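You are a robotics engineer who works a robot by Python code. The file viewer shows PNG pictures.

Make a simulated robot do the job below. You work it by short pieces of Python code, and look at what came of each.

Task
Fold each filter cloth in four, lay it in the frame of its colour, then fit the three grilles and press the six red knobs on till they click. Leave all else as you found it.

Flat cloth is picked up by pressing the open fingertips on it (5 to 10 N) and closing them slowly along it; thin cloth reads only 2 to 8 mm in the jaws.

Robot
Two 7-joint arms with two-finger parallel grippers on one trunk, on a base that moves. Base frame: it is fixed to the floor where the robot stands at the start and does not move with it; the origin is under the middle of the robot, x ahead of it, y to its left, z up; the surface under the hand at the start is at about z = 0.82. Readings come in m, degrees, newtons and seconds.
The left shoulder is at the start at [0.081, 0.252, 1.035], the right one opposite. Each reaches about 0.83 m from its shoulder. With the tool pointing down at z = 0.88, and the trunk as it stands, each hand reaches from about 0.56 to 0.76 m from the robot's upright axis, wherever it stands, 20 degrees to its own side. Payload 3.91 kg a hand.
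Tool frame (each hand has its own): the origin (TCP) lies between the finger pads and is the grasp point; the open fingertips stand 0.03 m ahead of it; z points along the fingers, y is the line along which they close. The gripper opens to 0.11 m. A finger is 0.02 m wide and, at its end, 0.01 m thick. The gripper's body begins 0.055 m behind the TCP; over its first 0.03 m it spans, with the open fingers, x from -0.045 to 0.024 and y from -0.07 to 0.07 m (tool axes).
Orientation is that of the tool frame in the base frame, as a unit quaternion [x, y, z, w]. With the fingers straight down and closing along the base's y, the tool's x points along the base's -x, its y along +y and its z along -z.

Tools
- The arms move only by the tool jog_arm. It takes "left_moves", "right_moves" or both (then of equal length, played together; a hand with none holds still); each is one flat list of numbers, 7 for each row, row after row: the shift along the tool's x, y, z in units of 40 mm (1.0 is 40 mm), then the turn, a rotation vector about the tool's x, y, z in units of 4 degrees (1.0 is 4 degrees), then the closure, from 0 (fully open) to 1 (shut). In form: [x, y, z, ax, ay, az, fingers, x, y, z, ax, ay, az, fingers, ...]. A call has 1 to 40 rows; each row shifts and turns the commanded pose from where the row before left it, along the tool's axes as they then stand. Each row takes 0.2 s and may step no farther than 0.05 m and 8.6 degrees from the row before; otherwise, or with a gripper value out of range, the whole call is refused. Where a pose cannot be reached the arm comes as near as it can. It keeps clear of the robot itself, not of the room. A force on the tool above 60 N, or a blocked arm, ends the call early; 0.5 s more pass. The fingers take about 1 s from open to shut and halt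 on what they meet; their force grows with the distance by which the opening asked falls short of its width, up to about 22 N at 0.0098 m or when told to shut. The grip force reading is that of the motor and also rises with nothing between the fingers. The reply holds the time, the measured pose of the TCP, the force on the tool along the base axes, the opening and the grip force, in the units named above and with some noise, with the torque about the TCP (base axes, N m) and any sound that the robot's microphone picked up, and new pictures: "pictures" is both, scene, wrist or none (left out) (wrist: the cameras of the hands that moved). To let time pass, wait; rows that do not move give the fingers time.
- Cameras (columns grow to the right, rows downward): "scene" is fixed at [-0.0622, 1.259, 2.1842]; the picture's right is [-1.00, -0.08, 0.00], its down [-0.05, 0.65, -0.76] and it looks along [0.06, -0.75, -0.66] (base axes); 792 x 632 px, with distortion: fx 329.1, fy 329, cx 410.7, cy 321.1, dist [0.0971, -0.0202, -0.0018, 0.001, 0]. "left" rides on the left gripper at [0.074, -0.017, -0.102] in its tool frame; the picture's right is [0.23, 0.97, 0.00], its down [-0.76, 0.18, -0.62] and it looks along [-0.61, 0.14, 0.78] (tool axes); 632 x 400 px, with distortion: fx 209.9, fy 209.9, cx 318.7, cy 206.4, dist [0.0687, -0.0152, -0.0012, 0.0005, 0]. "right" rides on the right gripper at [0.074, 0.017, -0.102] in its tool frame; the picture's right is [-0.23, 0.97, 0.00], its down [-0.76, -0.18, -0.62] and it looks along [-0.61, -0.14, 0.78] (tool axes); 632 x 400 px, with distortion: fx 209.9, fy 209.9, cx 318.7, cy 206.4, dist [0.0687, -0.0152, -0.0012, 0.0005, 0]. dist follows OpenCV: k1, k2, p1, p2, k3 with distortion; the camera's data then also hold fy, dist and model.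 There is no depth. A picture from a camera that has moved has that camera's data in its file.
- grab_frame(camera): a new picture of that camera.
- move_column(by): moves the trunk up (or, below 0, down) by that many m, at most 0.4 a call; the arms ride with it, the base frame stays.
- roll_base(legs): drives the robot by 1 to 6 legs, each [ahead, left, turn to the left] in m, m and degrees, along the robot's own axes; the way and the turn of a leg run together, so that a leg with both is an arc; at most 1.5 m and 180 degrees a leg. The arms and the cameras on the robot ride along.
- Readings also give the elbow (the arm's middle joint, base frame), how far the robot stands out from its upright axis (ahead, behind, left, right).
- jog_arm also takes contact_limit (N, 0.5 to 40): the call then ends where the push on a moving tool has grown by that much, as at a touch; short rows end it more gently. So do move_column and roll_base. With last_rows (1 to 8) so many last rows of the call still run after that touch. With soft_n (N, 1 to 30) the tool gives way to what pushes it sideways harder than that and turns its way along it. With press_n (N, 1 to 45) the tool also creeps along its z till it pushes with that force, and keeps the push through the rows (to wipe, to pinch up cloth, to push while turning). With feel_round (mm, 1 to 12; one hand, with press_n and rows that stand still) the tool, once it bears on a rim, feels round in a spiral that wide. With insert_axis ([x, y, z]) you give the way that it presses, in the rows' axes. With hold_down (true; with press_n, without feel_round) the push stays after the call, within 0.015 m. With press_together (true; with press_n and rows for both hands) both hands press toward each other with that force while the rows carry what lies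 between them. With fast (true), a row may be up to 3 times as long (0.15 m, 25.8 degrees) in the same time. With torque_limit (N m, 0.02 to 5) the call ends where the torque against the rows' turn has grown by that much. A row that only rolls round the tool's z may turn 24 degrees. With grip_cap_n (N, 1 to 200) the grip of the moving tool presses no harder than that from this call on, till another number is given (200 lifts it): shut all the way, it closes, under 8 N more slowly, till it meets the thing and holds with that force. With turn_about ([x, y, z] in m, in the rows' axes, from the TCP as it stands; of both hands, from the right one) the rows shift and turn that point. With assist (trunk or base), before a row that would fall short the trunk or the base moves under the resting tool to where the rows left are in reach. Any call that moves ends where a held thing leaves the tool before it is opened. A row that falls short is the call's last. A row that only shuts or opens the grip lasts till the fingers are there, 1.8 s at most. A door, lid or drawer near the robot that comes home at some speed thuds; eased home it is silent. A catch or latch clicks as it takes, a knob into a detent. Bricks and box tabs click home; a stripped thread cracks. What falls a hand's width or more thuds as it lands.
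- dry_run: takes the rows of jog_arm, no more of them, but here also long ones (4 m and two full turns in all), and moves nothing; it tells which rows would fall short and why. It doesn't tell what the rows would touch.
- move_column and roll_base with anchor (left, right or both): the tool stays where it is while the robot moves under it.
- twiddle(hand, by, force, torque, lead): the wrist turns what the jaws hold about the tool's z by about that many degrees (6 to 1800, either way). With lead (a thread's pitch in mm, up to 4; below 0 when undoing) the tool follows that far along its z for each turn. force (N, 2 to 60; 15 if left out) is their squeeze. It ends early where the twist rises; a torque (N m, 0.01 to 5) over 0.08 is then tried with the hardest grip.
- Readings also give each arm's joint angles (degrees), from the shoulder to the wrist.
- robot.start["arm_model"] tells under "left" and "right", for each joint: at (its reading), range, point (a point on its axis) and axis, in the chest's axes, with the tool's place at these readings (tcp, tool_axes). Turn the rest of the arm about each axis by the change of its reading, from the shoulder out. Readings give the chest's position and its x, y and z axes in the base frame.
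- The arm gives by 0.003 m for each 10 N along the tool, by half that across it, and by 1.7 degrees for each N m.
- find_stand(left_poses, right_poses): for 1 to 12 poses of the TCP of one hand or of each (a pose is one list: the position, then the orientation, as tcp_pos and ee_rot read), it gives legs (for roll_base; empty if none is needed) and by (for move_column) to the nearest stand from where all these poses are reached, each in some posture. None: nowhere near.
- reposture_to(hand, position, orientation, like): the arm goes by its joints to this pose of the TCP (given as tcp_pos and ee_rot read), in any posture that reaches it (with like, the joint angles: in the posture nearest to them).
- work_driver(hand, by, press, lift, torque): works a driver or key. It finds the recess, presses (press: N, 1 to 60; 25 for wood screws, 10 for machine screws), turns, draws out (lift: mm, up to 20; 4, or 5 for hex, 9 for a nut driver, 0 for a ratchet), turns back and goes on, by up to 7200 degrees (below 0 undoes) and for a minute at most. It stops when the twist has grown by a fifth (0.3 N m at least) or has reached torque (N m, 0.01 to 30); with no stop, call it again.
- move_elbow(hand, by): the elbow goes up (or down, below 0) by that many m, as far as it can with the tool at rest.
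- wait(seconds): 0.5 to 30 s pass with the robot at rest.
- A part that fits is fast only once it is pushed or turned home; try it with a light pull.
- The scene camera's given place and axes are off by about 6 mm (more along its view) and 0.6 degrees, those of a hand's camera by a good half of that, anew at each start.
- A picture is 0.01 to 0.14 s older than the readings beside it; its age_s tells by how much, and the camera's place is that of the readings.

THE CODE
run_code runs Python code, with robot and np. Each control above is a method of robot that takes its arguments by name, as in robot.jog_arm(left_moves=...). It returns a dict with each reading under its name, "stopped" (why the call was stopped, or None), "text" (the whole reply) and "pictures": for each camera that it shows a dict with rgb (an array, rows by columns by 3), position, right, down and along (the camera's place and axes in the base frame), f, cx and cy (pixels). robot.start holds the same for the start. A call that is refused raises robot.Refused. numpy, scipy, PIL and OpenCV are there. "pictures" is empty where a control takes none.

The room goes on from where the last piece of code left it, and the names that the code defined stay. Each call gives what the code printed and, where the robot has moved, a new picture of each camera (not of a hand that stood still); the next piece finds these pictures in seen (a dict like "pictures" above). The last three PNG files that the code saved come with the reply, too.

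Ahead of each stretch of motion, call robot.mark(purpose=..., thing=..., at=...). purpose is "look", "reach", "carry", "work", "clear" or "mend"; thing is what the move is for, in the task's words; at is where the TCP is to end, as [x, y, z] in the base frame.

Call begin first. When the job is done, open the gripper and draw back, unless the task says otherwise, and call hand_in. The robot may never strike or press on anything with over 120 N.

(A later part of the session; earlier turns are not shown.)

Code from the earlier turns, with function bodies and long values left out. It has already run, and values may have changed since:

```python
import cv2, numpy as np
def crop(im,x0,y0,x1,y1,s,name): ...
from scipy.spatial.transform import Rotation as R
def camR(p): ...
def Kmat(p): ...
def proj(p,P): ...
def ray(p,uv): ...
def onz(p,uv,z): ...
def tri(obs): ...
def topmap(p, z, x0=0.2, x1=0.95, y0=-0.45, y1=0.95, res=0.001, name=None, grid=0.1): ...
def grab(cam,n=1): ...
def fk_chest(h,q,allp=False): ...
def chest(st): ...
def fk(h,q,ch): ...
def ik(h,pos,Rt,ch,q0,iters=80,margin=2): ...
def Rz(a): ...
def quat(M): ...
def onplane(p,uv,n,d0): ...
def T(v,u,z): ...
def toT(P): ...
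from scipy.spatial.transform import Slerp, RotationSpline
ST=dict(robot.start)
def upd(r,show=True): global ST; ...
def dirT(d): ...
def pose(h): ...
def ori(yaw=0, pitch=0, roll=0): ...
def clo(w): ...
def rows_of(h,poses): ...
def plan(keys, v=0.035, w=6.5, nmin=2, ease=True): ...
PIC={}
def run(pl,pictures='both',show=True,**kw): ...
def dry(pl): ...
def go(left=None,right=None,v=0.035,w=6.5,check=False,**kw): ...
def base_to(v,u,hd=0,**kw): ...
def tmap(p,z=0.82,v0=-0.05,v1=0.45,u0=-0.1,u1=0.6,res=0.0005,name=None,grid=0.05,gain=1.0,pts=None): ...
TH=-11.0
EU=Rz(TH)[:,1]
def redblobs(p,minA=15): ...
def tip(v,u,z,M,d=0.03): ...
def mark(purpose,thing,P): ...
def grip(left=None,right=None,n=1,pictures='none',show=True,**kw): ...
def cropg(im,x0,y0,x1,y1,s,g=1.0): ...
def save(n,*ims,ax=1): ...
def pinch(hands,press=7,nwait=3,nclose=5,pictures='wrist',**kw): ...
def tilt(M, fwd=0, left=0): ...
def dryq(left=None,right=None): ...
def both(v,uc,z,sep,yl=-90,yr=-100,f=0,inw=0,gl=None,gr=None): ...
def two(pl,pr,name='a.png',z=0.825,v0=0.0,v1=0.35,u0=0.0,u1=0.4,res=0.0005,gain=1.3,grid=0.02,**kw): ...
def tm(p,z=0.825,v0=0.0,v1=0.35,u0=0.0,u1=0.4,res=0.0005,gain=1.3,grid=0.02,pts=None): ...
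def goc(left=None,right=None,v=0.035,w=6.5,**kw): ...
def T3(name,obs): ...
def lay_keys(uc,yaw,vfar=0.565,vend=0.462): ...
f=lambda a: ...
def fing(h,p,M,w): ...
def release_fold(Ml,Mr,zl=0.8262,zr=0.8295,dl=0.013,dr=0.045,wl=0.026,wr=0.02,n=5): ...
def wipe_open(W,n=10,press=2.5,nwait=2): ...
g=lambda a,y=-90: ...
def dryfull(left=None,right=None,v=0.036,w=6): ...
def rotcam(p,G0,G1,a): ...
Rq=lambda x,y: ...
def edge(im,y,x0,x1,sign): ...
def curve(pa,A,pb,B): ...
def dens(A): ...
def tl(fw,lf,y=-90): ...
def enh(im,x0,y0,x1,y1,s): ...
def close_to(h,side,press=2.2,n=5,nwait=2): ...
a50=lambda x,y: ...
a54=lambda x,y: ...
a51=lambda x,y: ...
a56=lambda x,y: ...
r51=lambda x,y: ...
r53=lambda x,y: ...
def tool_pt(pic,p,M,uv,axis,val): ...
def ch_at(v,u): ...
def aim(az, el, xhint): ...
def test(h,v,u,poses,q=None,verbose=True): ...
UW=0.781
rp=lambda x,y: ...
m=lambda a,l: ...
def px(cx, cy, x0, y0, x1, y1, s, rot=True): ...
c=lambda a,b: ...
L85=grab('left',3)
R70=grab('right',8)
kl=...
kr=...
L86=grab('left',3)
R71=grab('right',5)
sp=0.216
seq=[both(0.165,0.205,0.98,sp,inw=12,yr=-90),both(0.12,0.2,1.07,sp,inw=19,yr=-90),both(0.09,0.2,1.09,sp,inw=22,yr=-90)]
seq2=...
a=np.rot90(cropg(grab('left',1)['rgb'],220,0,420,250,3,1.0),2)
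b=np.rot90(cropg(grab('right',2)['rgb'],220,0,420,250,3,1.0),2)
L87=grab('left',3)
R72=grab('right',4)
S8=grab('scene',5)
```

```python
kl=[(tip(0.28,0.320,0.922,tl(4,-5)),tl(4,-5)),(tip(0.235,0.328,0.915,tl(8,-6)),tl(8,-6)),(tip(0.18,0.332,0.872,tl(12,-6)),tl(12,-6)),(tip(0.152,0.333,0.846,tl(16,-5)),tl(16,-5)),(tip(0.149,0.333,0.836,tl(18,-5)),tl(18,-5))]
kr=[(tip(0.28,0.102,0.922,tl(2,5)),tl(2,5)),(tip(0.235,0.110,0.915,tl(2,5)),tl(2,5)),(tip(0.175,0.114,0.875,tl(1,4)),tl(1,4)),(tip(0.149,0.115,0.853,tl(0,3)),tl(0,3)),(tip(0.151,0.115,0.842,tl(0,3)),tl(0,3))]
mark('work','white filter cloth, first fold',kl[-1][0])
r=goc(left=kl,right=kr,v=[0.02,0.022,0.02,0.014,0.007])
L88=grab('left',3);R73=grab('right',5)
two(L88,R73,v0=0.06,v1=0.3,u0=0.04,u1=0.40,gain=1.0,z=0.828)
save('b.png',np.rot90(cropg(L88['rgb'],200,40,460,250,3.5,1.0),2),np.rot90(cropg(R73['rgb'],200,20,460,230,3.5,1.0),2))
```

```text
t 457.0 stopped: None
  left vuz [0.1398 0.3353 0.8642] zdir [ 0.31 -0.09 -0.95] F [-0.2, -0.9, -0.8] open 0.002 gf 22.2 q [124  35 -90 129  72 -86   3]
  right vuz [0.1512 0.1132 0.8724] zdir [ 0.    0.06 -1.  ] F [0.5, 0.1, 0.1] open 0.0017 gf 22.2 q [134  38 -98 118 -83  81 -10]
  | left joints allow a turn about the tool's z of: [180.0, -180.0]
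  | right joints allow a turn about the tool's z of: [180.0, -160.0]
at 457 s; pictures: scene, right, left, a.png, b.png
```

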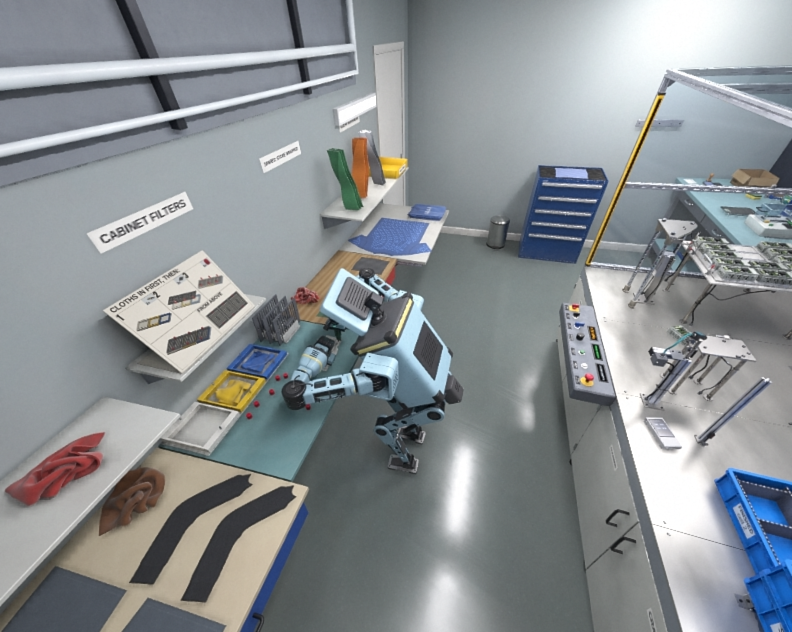

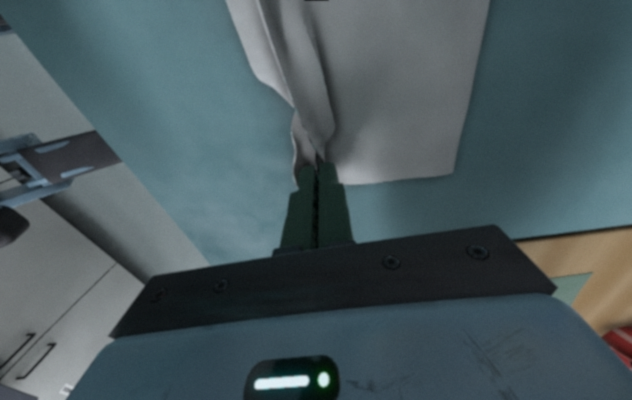

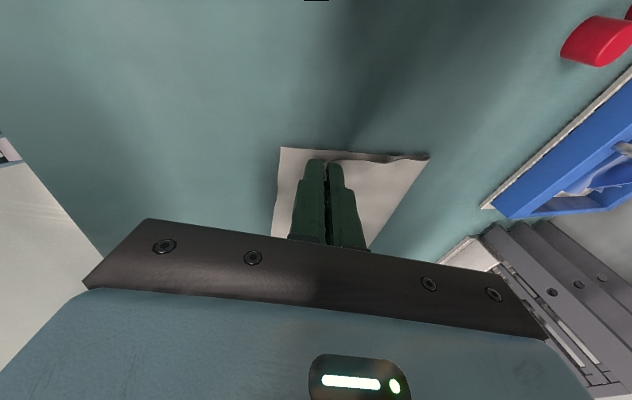

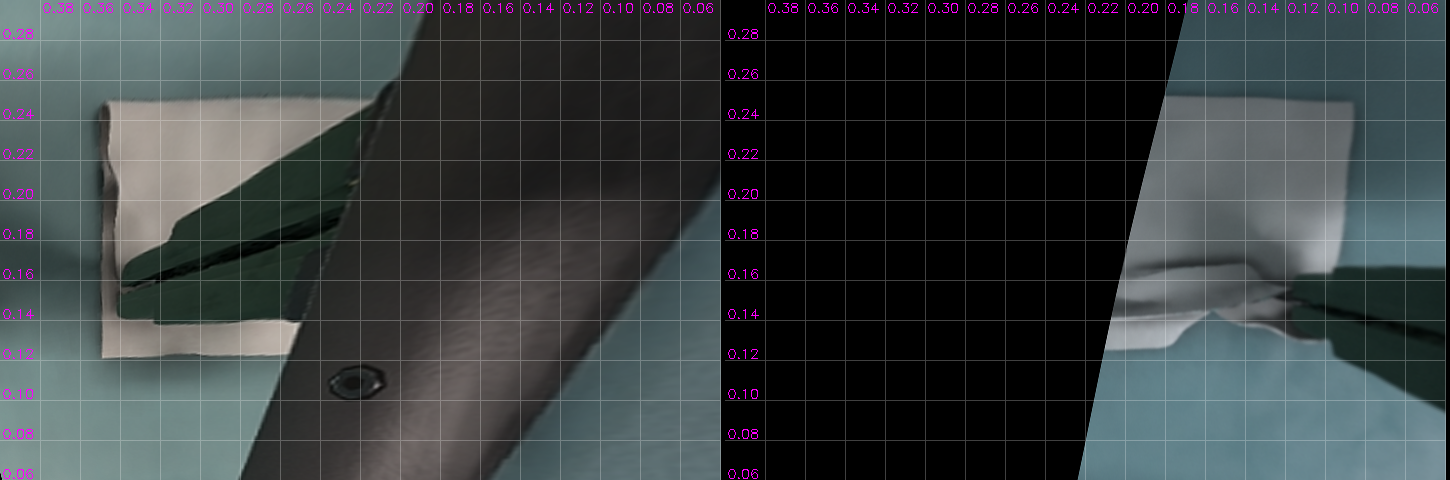

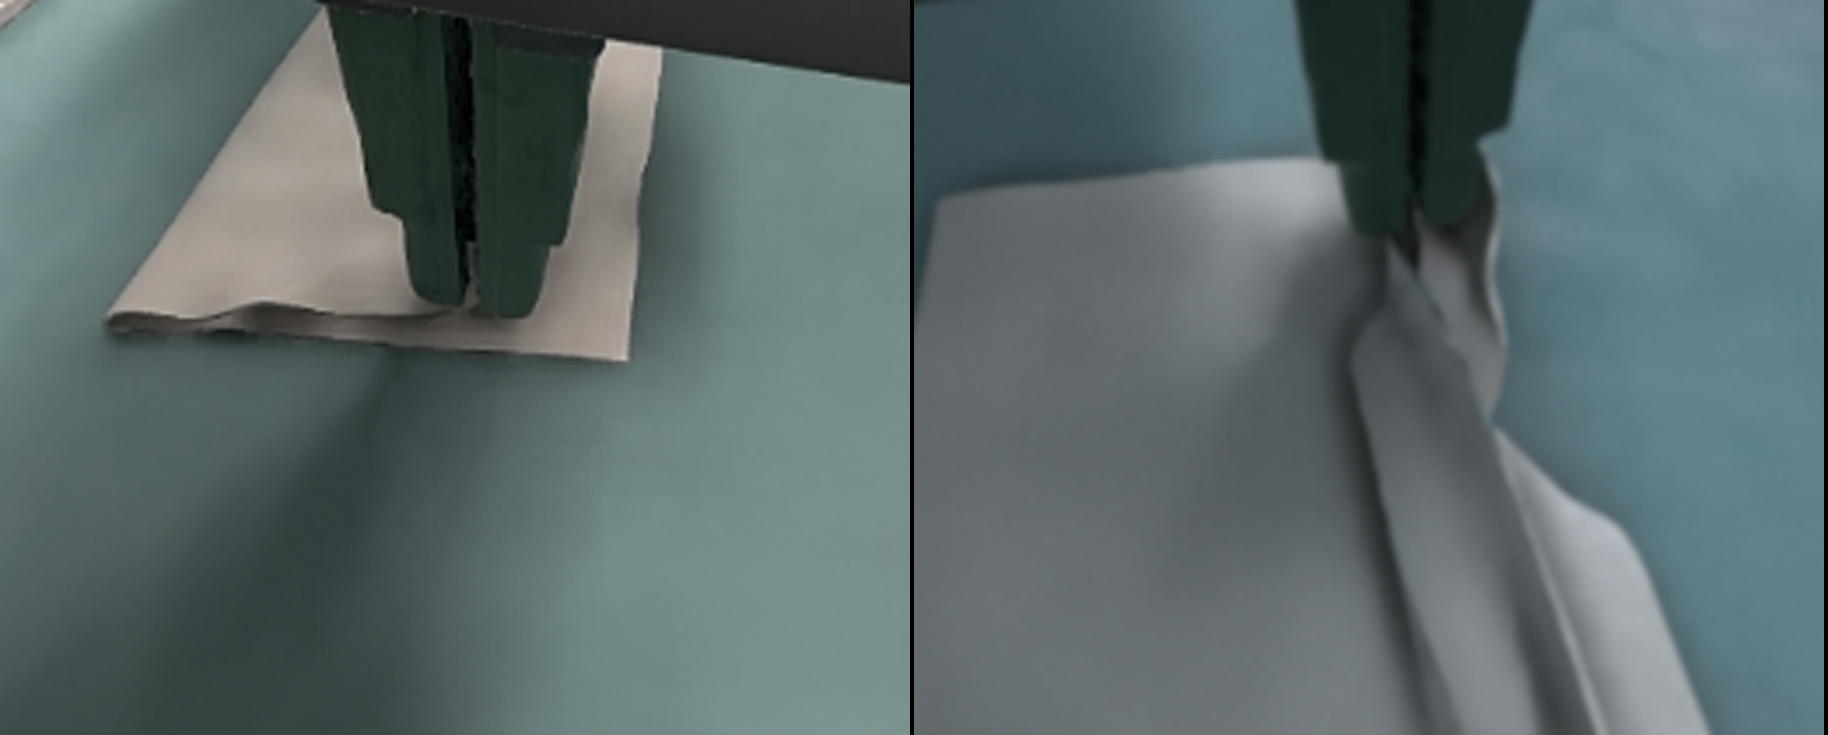

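```python
kl=[(tip(0.144,0.335,0.835,tl(18,-5)),tl(18,-5),1.0),(tip(0.134,0.335,0.8345,tl(15,-5)),tl(15,-5),clo(0.022)),(tip(0.119,0.335,0.835,tl(11,-5)),tl(11,-5),clo(0.026)),(tip(0.112,0.336,0.875,tl(8,-5)),tl(8,-5),clo(0.026))]
kr=[(tip(0.145,0.116,0.843,tl(0,3)),tl(0,3),1.0),(tip(0.143,0.116,0.843,tl(0,3)),tl(0,3),clo(0.022)),(tip(0.133,0.116,0.846,tl(0,3)),tl(0,3),clo(0.028)),(tip(0.118,0.114,0.88,tl(0,3)),tl(0,3),clo(0.028))]
mark('clear','white filter cloth',kl[-1][0])
r=goc(left=kl,right=kr,v=[0.005,0.003,0.008,0.02])
L89=grab('left',3);R74=grab('right',5)
two(L89,R74,v0=0.06,v1=0.3,u0=0.04,u1=0.40,gain=1.0,z=0.828)
save('b.png',np.rot90(cropg(L89['rgb'],220,40,480,250,3.5,1.0),2),np.rot90(cropg(R74['rgb'],220,0,480,230,3.5,1.0),2))
```

```text
t 459.5 stopped: None
  left vuz [0.1079 0.3394 0.9047] zdir [ 0.14 -0.09 -0.99] F [0.1, -0.6, -0.7] open 0.0272 gf 0.2 q [128  36 -84 128  90 -89   1]
  right vuz [0.1176 0.1121 0.9098] zdir [-0.    0.05 -1.  ] F [0.2, 0.1, 0.1] open 0.0282 gf 0.1 q [138  39 -95 123 -78  85  -5]
  | left joints allow a turn about the tool's z of: [170.0, -170.0]
  | right joints allow a turn about the tool's z of: [190.0, -170.0]
at 459 s; pictures: scene, right, left, a.png, b.png
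```

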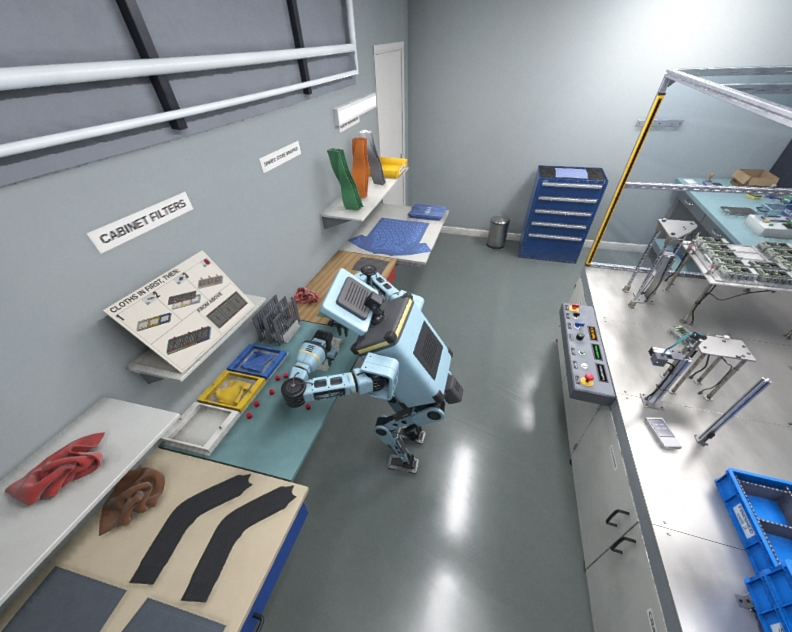

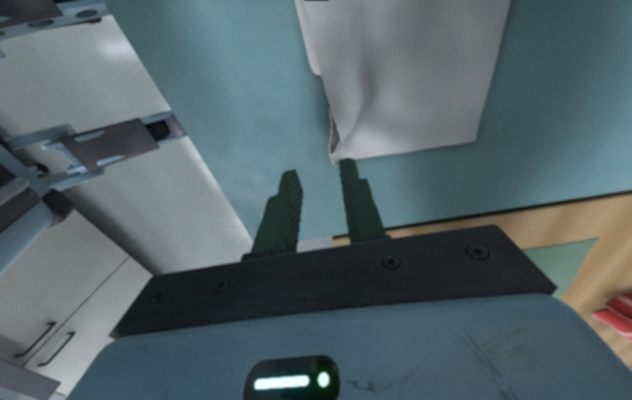

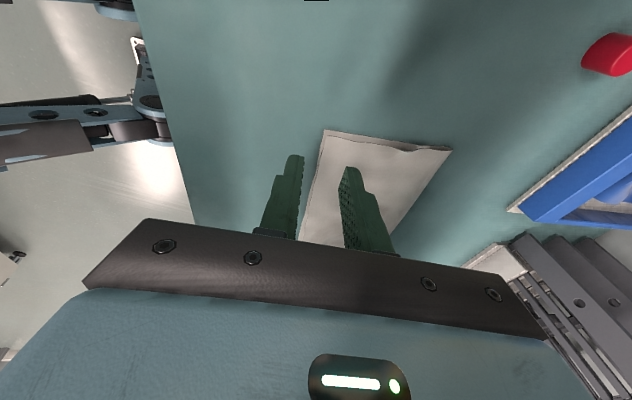

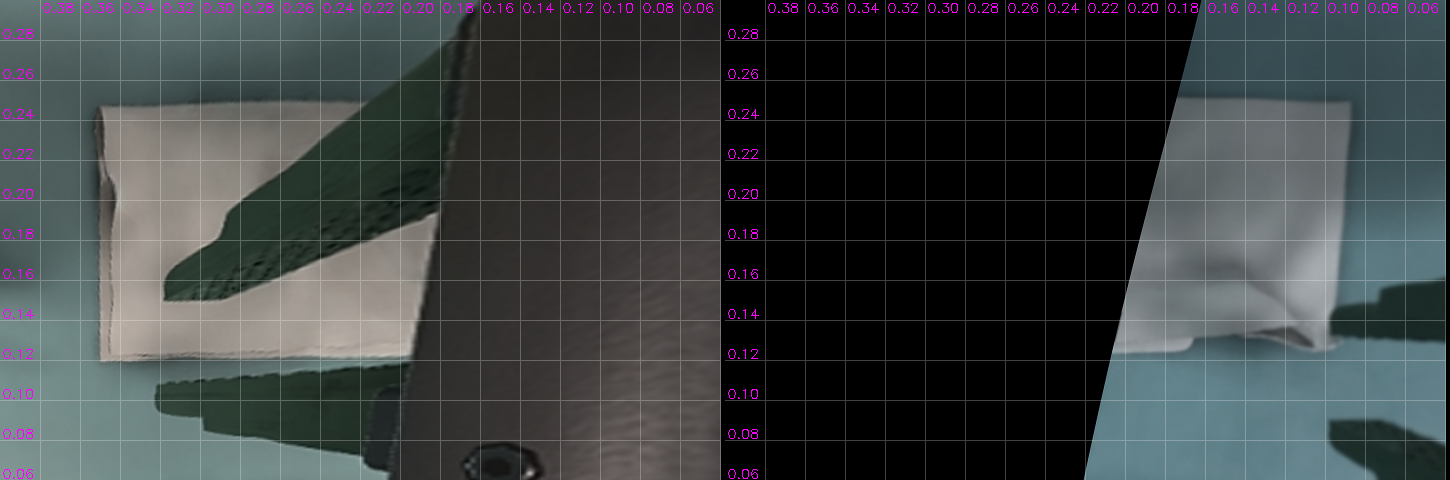

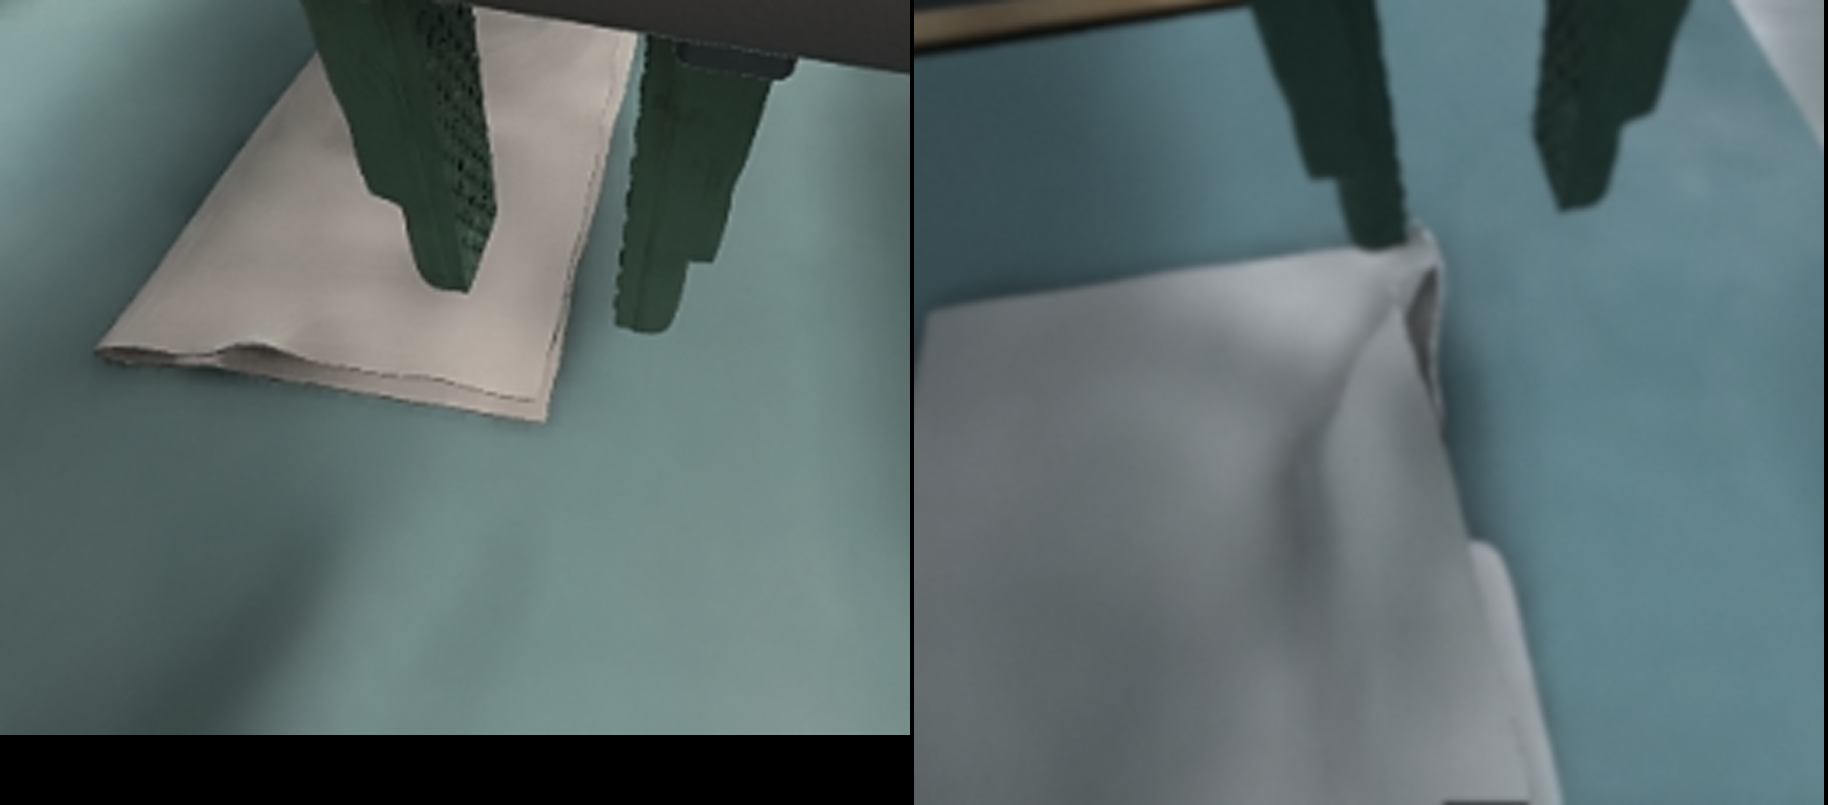

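```python
def ch2(v,u,hd=0.9):
    x,y,a=ST['robot x, y, heading']; cp,cR=chest(ST); Q=Rz(TH+hd-a)
    return (T(v,u,0)+Q@(cp-np.array([x,y,0])),Q@cR)
def hl(fw,lf,y): return tilt(tilt(ori(y),0,lf),fw,0)
def pair(v,uc,z,fw,ll,lr,sep=0.095,rot=0):
    Q=Rz(rot); c=T(v,uc,z); Ml=Q@hl(fw,ll,-90); Mr=Q@hl(fw,lr,90); e=Q@EU
    return (c+e*sep/2-0.03*Ml[:,2],Ml),(c-e*sep/2-0.03*Mr[:,2],Mr)
BOX={'shelf':([0.385,0.29,1.195],[0.62,0.81,1.45]),'lshelf':([0.315,0.90,1.148],[0.62,1.6,1.18]),'wall':([0.617,-1,0],[1,2,2]),'bench':([0,-1,0],[0.62,2,0.824]),'rack':([0.43,0.0,0.82],[0.6,0.245,1.02]),'brk':([0.50,0.74,1.10],[0.62,0.76,1.2]),'brk2':([0.50,0.32,1.10],[0.62,0.34,1.2]),'lbrk':([0.45,0.93,1.03],[0.62,0.99,1.15])}
def spheres(h,q,ch):
    p,Rt,pts,_=fk_chest(h,q,True); w=ch[0]+pts@ch[1].T; P=ch[0]+ch[1]@p; M=ch[1]@Rt
    el,wr,sh=w[3],w[5],w[1]; d=(el-wr)/np.linalg.norm(el-wr); S=[]
    for s,rr in[(0,0.05),(0.06,0.06),(0.10,0.068),(0.14,0.062),(0.2,0.045),(0.25,0.045)]: S.append((wr+d*s,rr))
    S.append((el,0.06)); S.append(((el+sh)/2,0.055))
    for x,y,z,rr in[(0,0,-0.14,0.045),(-0.01,0.035,-0.075,0.036),(-0.01,-0.035,-0.075,0.036),(0.074,0.02,-0.11,0.024),(0.074,-0.02,-0.11,0.024)]: S.append((P+M@[x,y,z],rr))
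    return [(toT(c),rr) for c,rr in S],toT(el),toT(wr)
def clear(S):
    best=(9,None)
    for k,(lo,hi) in BOX.items():
        for i,(c,rr) in enumerate(S):
            dd=np.linalg.norm(c-np.clip(c,lo,hi))-rr
            if dd<best[0]: best=(round(float(dd),3),k+str(i))
    return best
def study(v,u,hd,seq,q0=None,verb=True):
    ch=ch2(v,u,hd); q=dict(q0 or {'left':[135,40,-75,100,90,-90,-10],'right':[135,40,-85,100,-75,85,160]}); worst=0; cl=9
    for a in seq:
        S={}; line=''
        for h,(p,M) in zip(('left','right'),pair(*a)):
            q[h],e=ik(h,p,M,ch,q[h],iters=150); S[h],el,wr=spheres(h,q[h],ch); c=clear(S[h]); worst=max(worst,e); cl=min(cl,c[0])
            line+=f" {h[0]} {q[h].round().astype(int)} e{e:.3f} el{el.round(2)} {c}"
        hh=min(np.linalg.norm(c1-c2)-r1-r2 for c1,r1 in S['left'] for c2,r2 in S['right'])
        if verb: print(a[:4],line,'hh',round(hh,3))
    return round(worst,3),cl
def seqW(ll,lr,uc=UW): return [(0.30,uc,1.11,55,ll,lr),(0.425,uc,1.10,68,ll,lr),(0.435,uc,1.04,62,ll,lr),(0.50,uc,0.985,62,ll,lr),(0.545,uc,0.935,56,ll,lr),(0.515,uc,0.895,40,ll,lr),(0.485,uc,0.865,24,ll,lr),(0.472,uc,0.846,6,ll,lr)]
for ll,lr in[(0,20),(8,28)]:
  for u in(0.55,0.62,0.70):
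    for hd in(0.9,12,22):
        print(ll,lr,u,hd,study(-0.19,u,hd,seqW(ll,lr),verb=False))
```

```text
0 20 0.55 0.9 (np.float64(0.048), -0.012)
0 20 0.55 12 (np.float64(0.063), -0.012)
0 20 0.55 22 (np.float64(0.076), -0.012)
0 20 0.62 0.9 (np.float64(0.049), -0.012)
0 20 0.62 12 (np.float64(0.062), -0.012)
0 20 0.62 22 (np.float64(0.072), -0.012)
0 20 0.7 0.9 (np.float64(0.043), -0.012)
0 20 0.7 12 (np.float64(0.052), -0.012)
0 20 0.7 22 (np.float64(0.057), -0.012)
8 28 0.55 0.9 (np.float64(0.045), 0.003)
8 28 0.55 12 (np.float64(0.059), 0.003)
8 28 0.55 22 (np.float64(0.071), 0.003)
8 28 0.62 0.9 (np.float64(0.044), 0.003)
8 28 0.62 12 (np.float64(0.056), 0.003)
8 28 0.62 22 (np.float64(0.064), 0.003)
8 28 0.7 0.9 (np.float64(0.0), 0.003)
8 28 0.7 12 (np.float64(0.0), 0.003)
8 28 0.7 22 (np.float64(0.034), 0.003)
at 459 s; pictures: none, as the robot has not moved
```

```python
np.set_printoptions(linewidth=250)
for a in [(0.62,0.9,8,28),(0.70,0.9,8,28)]:
    print(a); print(study(-0.19,a[0],a[1],seqW(a[2],a[3])))
```

```text
(0.62, 0.9, 8, 28)
(0.3, 0.781, 1.11, 55)  l [ 152   47  -78  133   71 -104   -8] e0.000 el[0.1  1.1  1.16] (0.09, 'lshelf9') r [168  14 -98 105 -92  53 170] e0.044 el[0.13 0.32 1.27] (0.086, 'shelf10') hh 0.042
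(0.425, 0.781, 1.1, 68)  l [143  45 -86 120  43 -89 -12] e0.000 el[0.13 1.09 1.13] (0.003, 'lshelf11') r [ 135   12  -80  100 -140   66  170] e0.000 el[0.22 0.33 1.11] (0.009, 'shelf10') hh 0.039
(0.435, 0.781, 1.04, 62)  l [138  44 -89 119  43 -87 -11] e0.000 el[0.13 1.08 1.11] (0.003, 'lshelf11') r [ 129   12  -81   98 -140   65  170] e0.000 el[0.22 0.33 1.08] (0.045, 'shelf10') hh 0.039
(0.5, 0.781, 0.985, 62)  l [132  40 -93 107  36 -77 -12] e0.000 el[0.15 1.07 1.08] (0.018, 'lshelf2') r [ 123   10  -84   86 -144   53  165] e0.000 el[0.23 0.34 1.04] (0.056, 'brk10') hh 0.039
(0.545, 0.781, 0.935, 56)  l [128  35 -94  93  39 -70 -17] e0.000 el[0.17 1.04 1.06] (0.025, 'lshelf2') r [ 121    6  -86   71 -135   45  156] e0.000 el[0.23 0.36 1.03] (0.059, 'brk10') hh 0.039
(0.515, 0.781, 0.895, 40)  l [129  34 -94  90  56 -75 -26] e0.000 el[0.18 1.03 1.07] (0.021, 'lshelf2') r [ 121    5  -85   69 -117   51  151] e0.000 el[0.23 0.37 1.03] (0.083, 'brk10') hh 0.039
(0.485, 0.781, 0.865, 24)  l [129  31 -94  84  70 -81 -34] e0.000 el[0.18 1.02 1.07] (0.021, 'lshelf2') r [ 119    4  -82   63 -102   59  145] e0.000 el[0.23 0.38 1.02] (0.08, 'bench9') hh 0.039
(0.472, 0.781, 0.846, 6)  l [128  24 -94  67  84 -91 -48] e0.000 el[0.2  0.98 1.06] (0.023, 'brk0') r [119  -4 -78  43 -87  71 133] e0.000 el[0.22 0.43 1.02] (0.079, 'bench9') hh 0.039
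(np.float64(0.044), 0.003)
(0.7, 0.9, 8, 28)
(0.3, 0.781, 1.11, 55)  l [ 154   32  -81  127   71 -107    1] e0.000 el[0.14 1.1  1.2 ] (0.09, 'lshelf9') r [ 124   17  -54  123 -127   97  168] e0.000 el[0.22 0.38 1.06] (0.109, 'shelf10') hh 0.039
(0.425, 0.781, 1.1, 68)  l [147  31 -91 115  45 -93  -4] e0.000 el[0.16 1.1  1.16] (0.003, 'lshelf11') r [ 118   20  -60  110 -143   75  153] e0.000 el[0.22 0.36 1.02] (0.009, 'shelf10') hh 0.039
(0.435, 0.781, 1.04, 62)  l [142  31 -93 114  45 -91  -3] e0.000 el[0.17 1.1  1.14] (0.003, 'lshelf11') r [ 113   21  -61  108 -143   73  153] e0.000 el[0.21 0.36 1.  ] (0.045, 'shelf10') hh 0.039
(0.5, 0.781, 0.985, 62)  l [136  28 -97 102  38 -81  -5] e0.000 el[0.19 1.08 1.1 ] (0.005, 'lshelf2') r [ 108   19  -64   96 -146   61  148] e0.000 el[0.21 0.37 0.97] (0.056, 'brk10') hh 0.039
(0.545, 0.781, 0.935, 56)  l [132  23 -99  88  41 -73 -11] e0.000 el[0.2  1.06 1.08] (0.017, 'lshelf2') r [ 108   16  -65   82 -139   54  141] e0.000 el[0.21 0.39 0.96] (0.059, 'brk10') hh 0.039
(0.515, 0.781, 0.895, 40)  l [131  22 -97  85  57 -77 -19] e0.000 el[0.2  1.05 1.08] (0.015, 'lshelf2') r [ 108   15  -65   80 -126   62  140] e0.000 el[0.21 0.39 0.96] (0.08, 'bench6') hh 0.039
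(0.485, 0.781, 0.865, 24)  l [130  20 -96  79  72 -82 -29] e0.000 el[0.21 1.04 1.07] (0.016, 'lshelf2') r [ 108   13  -64   75 -113   71  140] e0.000 el[0.21 0.4  0.96] (0.08, 'bench9') hh 0.039
(0.472, 0.781, 0.846, 6)  l [128  13 -95  60  86 -91 -43] e0.000 el[0.22 1.   1.06] (0.023, 'lshelf3') r [ 110    7  -62   58 -100   80  134] e0.000 el[0.22 0.44 0.98] (0.079, 'bench9') hh 0.039
(np.float64(0.0), 0.003)
at 459 s; pictures: none, as the robot has not moved
```

```python
def seqW(ll,lr,uc=UW): return [(0.425,uc,1.10,68,ll,lr),(0.435,uc,1.04,62,ll,lr),(0.50,uc,0.985,62,ll,lr),(0.545,uc,0.935,58,ll,lr),(0.515,uc,0.895,42,ll,lr),(0.485,uc,0.865,26,ll,lr),(0.472,uc,0.846,8,ll,lr)]
q0={'left':[135,40,-85,110,50,-85,-10],'right':[115,20,-60,105,-140,70,150]}
for ll,lr in[(14,30),(20,36)]:
  for u in(0.5,0.56,0.62):
    for hd in(-8,0.9,10):
        print(ll,lr,u,hd,study(-0.19,u,hd,seqW(ll,lr),q0,verb=False))
print(study(-0.19,0.58,0.9,seqW(18,34),q0))
```

```text
14 30 0.5 -8 (np.float64(0.071), 0.009)
14 30 0.5 0.9 (np.float64(0.024), 0.009)
14 30 0.5 10 (np.float64(0.0), 0.009)
14 30 0.56 -8 (np.float64(0.038), 0.009)
14 30 0.56 0.9 (np.float64(0.0), 0.009)
14 30 0.56 10 (np.float64(0.0), 0.009)
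14 30 0.62 -8 (np.float64(0.009), 0.009)
14 30 0.62 0.9 (np.float64(0.0), 0.009)
14 30 0.62 10 (np.float64(0.0), 0.009)
20 36 0.5 -8 (np.float64(0.061), 0.006)
20 36 0.5 0.9 (np.float64(0.016), 0.006)
20 36 0.5 10 (np.float64(0.0), 0.006)
20 36 0.56 -8 (np.float64(0.029), 0.006)
20 36 0.56 0.9 (np.float64(0.0), 0.006)
20 36 0.56 10 (np.float64(0.0), 0.006)
20 36 0.62 -8 (np.float64(0.003), 0.006)
20 36 0.62 0.9 (np.float64(0.0), 0.006)
20 36 0.62 10 (np.float64(0.0), 0.006)
(0.425, 0.781, 1.1, 68)  l [144  45 -88 119  41 -96 -12] e0.000 el[0.12 1.05 1.13] (0.009, 'shelf9') r [ 120    4  -63   95 -148   69  154] e0.000 el[0.23 0.34 1.03] (0.007, 'shelf10') hh 0.032
(0.435, 0.781, 1.04, 62)  l [139  44 -91 118  41 -95 -11] e0.000 el[0.13 1.04 1.11] (0.024, 'lshelf11') r [ 115    4  -65   93 -147   67  154] e0.000 el[0.22 0.33 1.  ] (0.046, 'shelf10') hh 0.032
(0.5, 0.781, 0.985, 62)  l [133  40 -95 105  34 -85 -11] e0.000 el[0.16 1.02 1.08] (0.031, 'lshelf2') r [ 111    3  -67   80 -148   54  148] e0.000 el[0.22 0.34 0.98] (0.06, 'brk10') hh 0.032
(0.545, 0.781, 0.935, 58)  l [129  35 -96  93  34 -77 -14] e0.000 el[0.17 1.   1.06] (0.043, 'lshelf3') r [ 110    0  -68   65 -141   45  141] e0.000 el[0.22 0.36 0.97] (0.068, 'brk10') hh 0.032
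(0.515, 0.781, 0.895, 42)  l [129  34 -96  90  49 -82 -23] e0.000 el[0.18 1.   1.06] (0.039, 'lshelf3') r [ 109   -1  -67   64 -128   53  140] e0.000 el[0.22 0.36 0.97] (0.08, 'bench9') hh 0.032
(0.485, 0.781, 0.865, 26)  l [128  32 -95  85  63 -87 -32] e0.000 el[0.18 0.99 1.06] (0.037, 'lshelf3') r [ 109   -3  -65   59 -116   62  138] e0.000 el[0.22 0.37 0.97] (0.073, 'bench9') hh 0.032
(0.472, 0.781, 0.846, 8)  l [128  25 -95  69  76 -95 -46] e0.000 el[0.2  0.95 1.06] (0.024, 'brk0') r [ 112  -10  -61   40 -102   71  130] e0.000 el[0.21 0.41 0.99] (0.069, 'bench11') hh 0.032
(np.float64(0.0), 0.007)
at 459 s; pictures: none, as the robot has not moved
```

```python
def dry_keys(kl,kr,n=3):
    out={}
    for h,K in(('left',kl),('right',kr)):
        p,M=pose(h); L=[]
        for k in K:
            sl=Slerp([0,1],R.from_matrix([M,k[1]]))
            for i in range(1,n+1): L.append((p+(k[0]-p)*i/n,sl(i/n).as_matrix(),0.9))
            p,M=k[0],k[1]
        out[h+'_moves']=rows_of(h,L)
    return robot.dry_run(**out)['text'][:420]
vc,uc0=0.185,0.32
app_l=[(tip(0.105,0.335,0.885,hl(3,-4,-50)),hl(3,-4,-50))]; app_r=[(tip(0.21,0.20,0.90,tilt(ori(-140),-6,3)),tilt(ori(-140),-6,3))]
PK=[pair(vc,uc0,0.862,0,-3,11,0.096,90),pair(vc,uc0,0.827,0,-3,11,0.096,90)]
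LF=[pair(vc,0.30,0.88,0,-4,11,0.096,90),pair(0.19,0.265,0.96,0,-8,10,0.096,75),pair(0.205,0.25,1.04,18,-8,10,0.096,40),pair(0.225,0.28,1.10,40,0,18,0.096,10),pair(0.23,0.33,1.11,52,8,25,0.096,0)]
print(dry_keys(app_l+[p[0] for p in PK],app_r+[p[1] for p in PK]))
print(dry_keys(app_l+[p[0] for p in PK+LF],app_r+[p[1] for p in PK+LF]))
```

```text
every row is in reach
every row is in reach
at 459 s; pictures: scene
```

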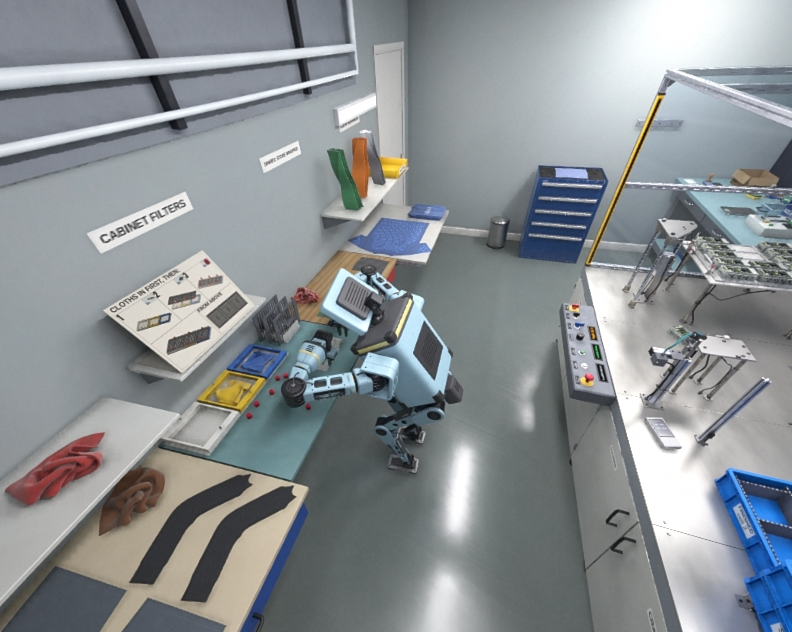

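```python
g43=clo(0.043)
kl=[app_l[0]+(clo(0.035),),(tip(0.122,0.323,0.872,hl(0,0,-8)),hl(0,0,-8),g43),PK[0][0]+(g43,)]
kr=[(tip(0.18,0.15,0.90,tilt(ori(-128),-4,3)),tilt(ori(-128),-4,3),clo(0.035)),(tip(0.238,0.25,0.885,tilt(ori(-170),-11,0)),tilt(ori(-170),-11,0),g43),PK[0][1]+(g43,)]
pl=plan({'left':kl,'right':kr},0.028,7)
ch=chest(ST); q={h:ST[h+'_joint angles'] for h in('left','right')}; hh=[]
for i in range(len(pl['left'])):
    S={}
    for h in q: q[h],e=ik(h,pl[h][i][0],pl[h][i][1],ch,q[h]); S[h]=spheres(h,q[h],ch)[0]
    hh.append(round(min(np.linalg.norm(c1-c2)-r1-r2 for c1,r1 in S['left'] for c2,r2 in S['right']),3))
print([float(x) for x in hh])
mark('reach','white filter cloth, end for the second fold',PK[1][0][0])
if min(hh)>0.012:
    r=goc(left=kl,right=kr,v=0.028,w=7)
    L90=grab('left',3);R75=grab('right',5)
    pts=fing('left',*PK[1][0],0.043)+fing('right',*PK[1][1],0.043)
    two(L90,R75,v0=0.10,v1=0.28,u0=0.24,u1=0.38,gain=1.0,z=0.827,res=0.00025,pts=pts)
```

```text
[0.102, 0.099, 0.099, 0.1, 0.103, 0.108, 0.097, 0.085, 0.074, 0.064, 0.056, 0.05, 0.046, 0.043, 0.035, 0.017, 0.009]
at 459 s; pictures: none, as the robot has not moved
```

```python
def hhc(pl,step=1):
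    ch=chest(ST); q={h:ST[h+'_joint angles'] for h in('left','right')}; hh=[]
    for i in range(0,len(pl['left']),step):
        S={}
        for h in q: q[h],e=ik(h,pl[h][i][0],pl[h][i][1],ch,q[h]); S[h]=spheres(h,q[h],ch)[0]
        hh.append(min((round(float(np.linalg.norm(c1-c2)-r1-r2),3),a,b) for a,(c1,r1) in enumerate(S['left']) for b,(c2,r2) in enumerate(S['right'])))
    return hh
for ll,lr in[(-3,11),(-7,11),(-8,13)]:
    PK=[pair(vc,uc0,0.862,0,ll,lr,0.096,90),pair(vc,uc0,0.827,0,ll,lr,0.096,90)]
    LF=[pair(vc,0.30,0.88,0,ll-1,lr,0.096,90),pair(0.19,0.265,0.96,0,-10,10,0.096,75),pair(0.205,0.25,1.04,18,-9,10,0.096,40),pair(0.225,0.28,1.10,40,0,18,0.096,10),pair(0.23,0.33,1.11,52,8,25,0.096,0)]
    kl[-1]=PK[0][0]+(g43,); kr[-1]=PK[0][1]+(g43,)
    pl=plan({'left':kl+[p[0] for p in PK[1:]+LF],'right':kr+[p[1] for p in PK[1:]+LF]},0.04,8)
    print(ll,lr,hhc(pl,2)[5:])
    print(dry_keys(app_l+[p[0] for p in PK+LF],app_r+[p[1] for p in PK+LF]))
```

```text
-3 11 [(0.046, 10, 10), (0.009, 0, 2), (0.011, 0, 2), (0.036, 0, 2), (0.042, 9, 10), (0.042, 9, 10), (0.039, 9, 10), (0.032, 9, 10), (0.035, 9, 10), (0.036, 9, 10)]
every row is in reach
-7 11 [(0.046, 10, 10), (0.02, 0, 2), (0.023, 0, 2), (0.04, 0, 2), (0.041, 9, 10), (0.042, 9, 10), (0.039, 9, 10), (0.032, 9, 10), (0.035, 9, 10), (0.036, 9, 10)]
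every row is in reach
-8 13 [(0.046, 10, 10), (0.025, 0, 2), (0.029, 0, 2), (0.042, 0, 2), (0.041, 9, 10), (0.042, 9, 10), (0.039, 9, 10), (0.032, 9, 10), (0.035, 10, 9), (0.036, 9, 10)]
every row is in reach
at 459 s; pictures: scene
```

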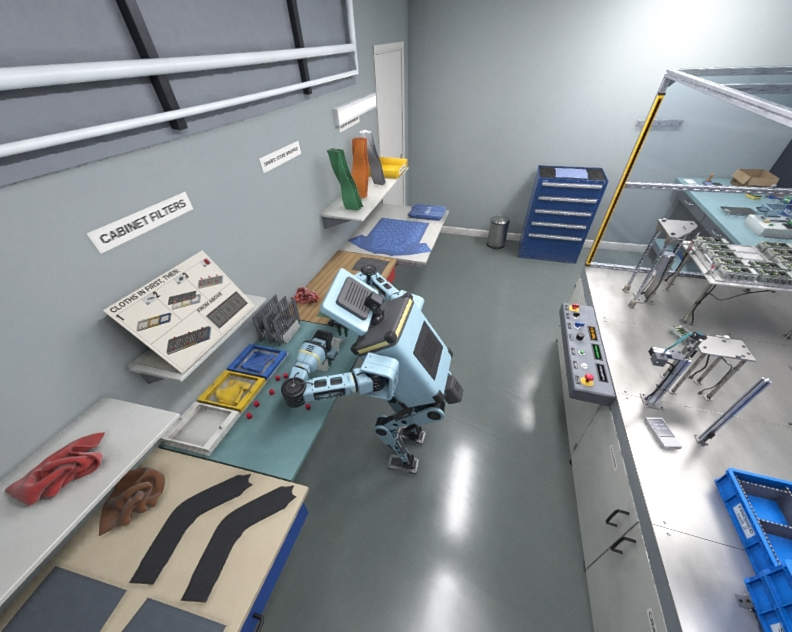

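```python
ll,lr=-7,11
PK=[pair(vc,uc0,0.858,0,ll,lr,0.096,90),pair(vc,uc0,0.827,0,ll,lr,0.096,90)]
kl[1]=(tip(0.122,0.323,0.87,tilt(ori(-8),7,0)),tilt(ori(-8),7,0),g43)
kl[-1]=PK[0][0]+(g43,); kr[-1]=PK[0][1]+(g43,)
mark('reach','white filter cloth, end for the second fold',PK[1][0][0])
r=goc(left=kl,right=kr,v=0.028,w=7)
L90=grab('left',3);R75=grab('right',5)
pts=fing('left',*PK[1][0],0.043)+fing('right',*PK[1][1],0.043)
two(L90,R75,v0=0.10,v1=0.28,u0=0.24,u1=0.38,gain=1.0,z=0.827,res=0.00025,pts=pts)
```

```text
t 463.2 stopped: None
  left vuz [0.134  0.3192 0.8875] zdir [ 0.12  0.   -0.99] F [0.0, -0.2, -0.3] open 0.0418 gf 0.1 q [130  29 -89 120  90 -91  90]
  right vuz [0.2385 0.3211 0.8876] zdir [-0.19 -0.   -0.98] F [0.4, -0.2, 0.0] open 0.0428 gf 0.1 q [ 134   -8 -102   55  -64   91   62]
  | left joints allow a turn about the tool's z of: [260.0, -80.0]
  | right joints allow a turn about the tool's z of: [110.0, -230.0]
at 463 s; pictures: scene, right, left, a.png
```

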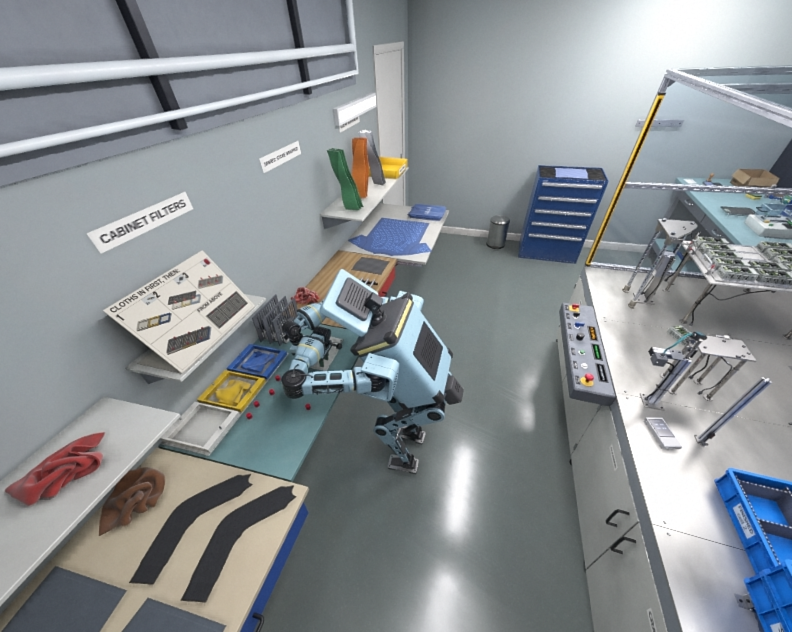

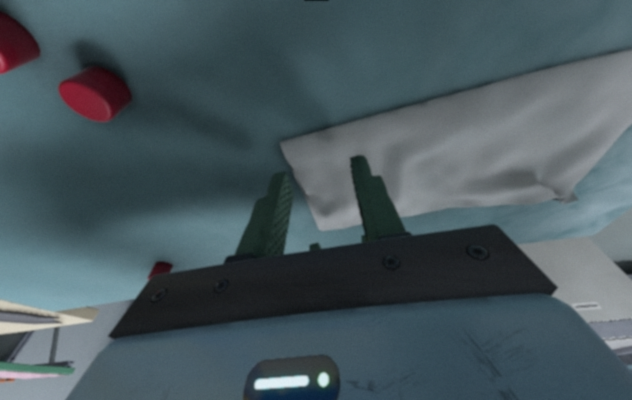

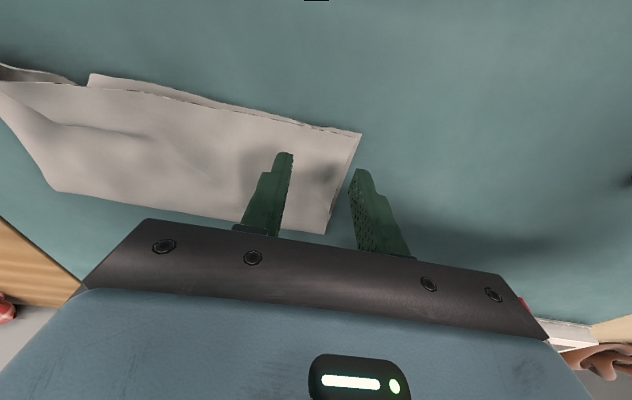

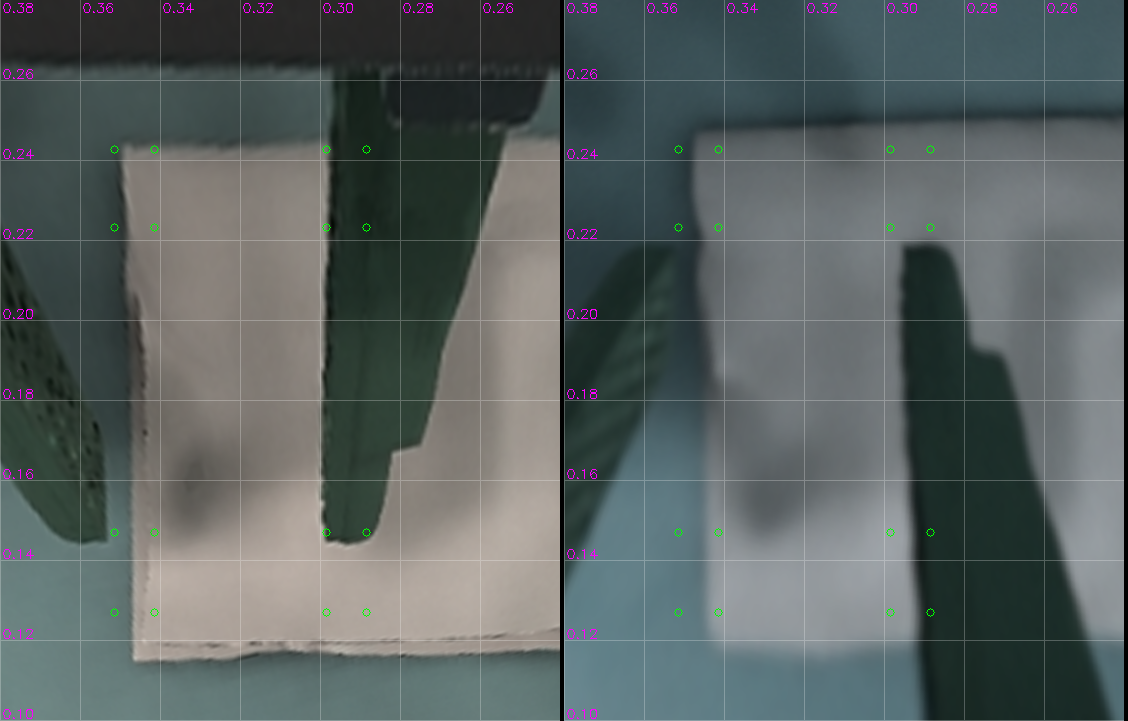

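```python
Ml=PK[1][0][1]; Mr=PK[1][1][1]
Pl=tip(0.1355,0.3165,0.8285,Ml); Pr=tip(0.231,0.3205,0.830,Mr)
mark('reach','white filter cloth, end for the second fold',Pl)
r=goc(left=[(Pl,Ml,g43)],right=[(Pr,Mr,g43)],v=0.016,pictures='wrist',show=False)
a=np.rot90(cropg(PIC['left']['rgb'],220,60,440,250,3.5,1.0),2); b=np.rot90(cropg(PIC['right']['rgb'],220,60,440,250,3.5,1.0),2)
r=pinch(['left','right'],press=5.5,nwait=3,nclose=7)
L91=grab('left',3);R76=grab('right',4)
save('a.png',a,b)
save('b.png',np.rot90(cropg(L91['rgb'],220,60,440,250,3.5,1.0),2),np.rot90(cropg(R76['rgb'],220,60,440,250,3.5,1.0),2))
```

```text
t 472.6 stopped: None
  left vuz [0.1318 0.3157 0.8567] zdir [ 0.13  0.   -0.99] F [1.0, 0.3, 5.7] open 0.0027 gf 7.0 q [127  28 -92 120  85 -89  91]
  right vuz [0.2356 0.3195 0.8576] zdir [-0.18  0.   -0.98] F [0.2, -1.0, 5.6] open 0.002 gf 20.8 q [ 132   -7 -103   58  -66   87   63]
  | left joints allow a turn about the tool's z of: [260.0, -80.0]
  | right joints allow a turn about the tool's z of: [110.0, -230.0]
at 473 s; pictures: scene, right, left, a.png, b.png
```

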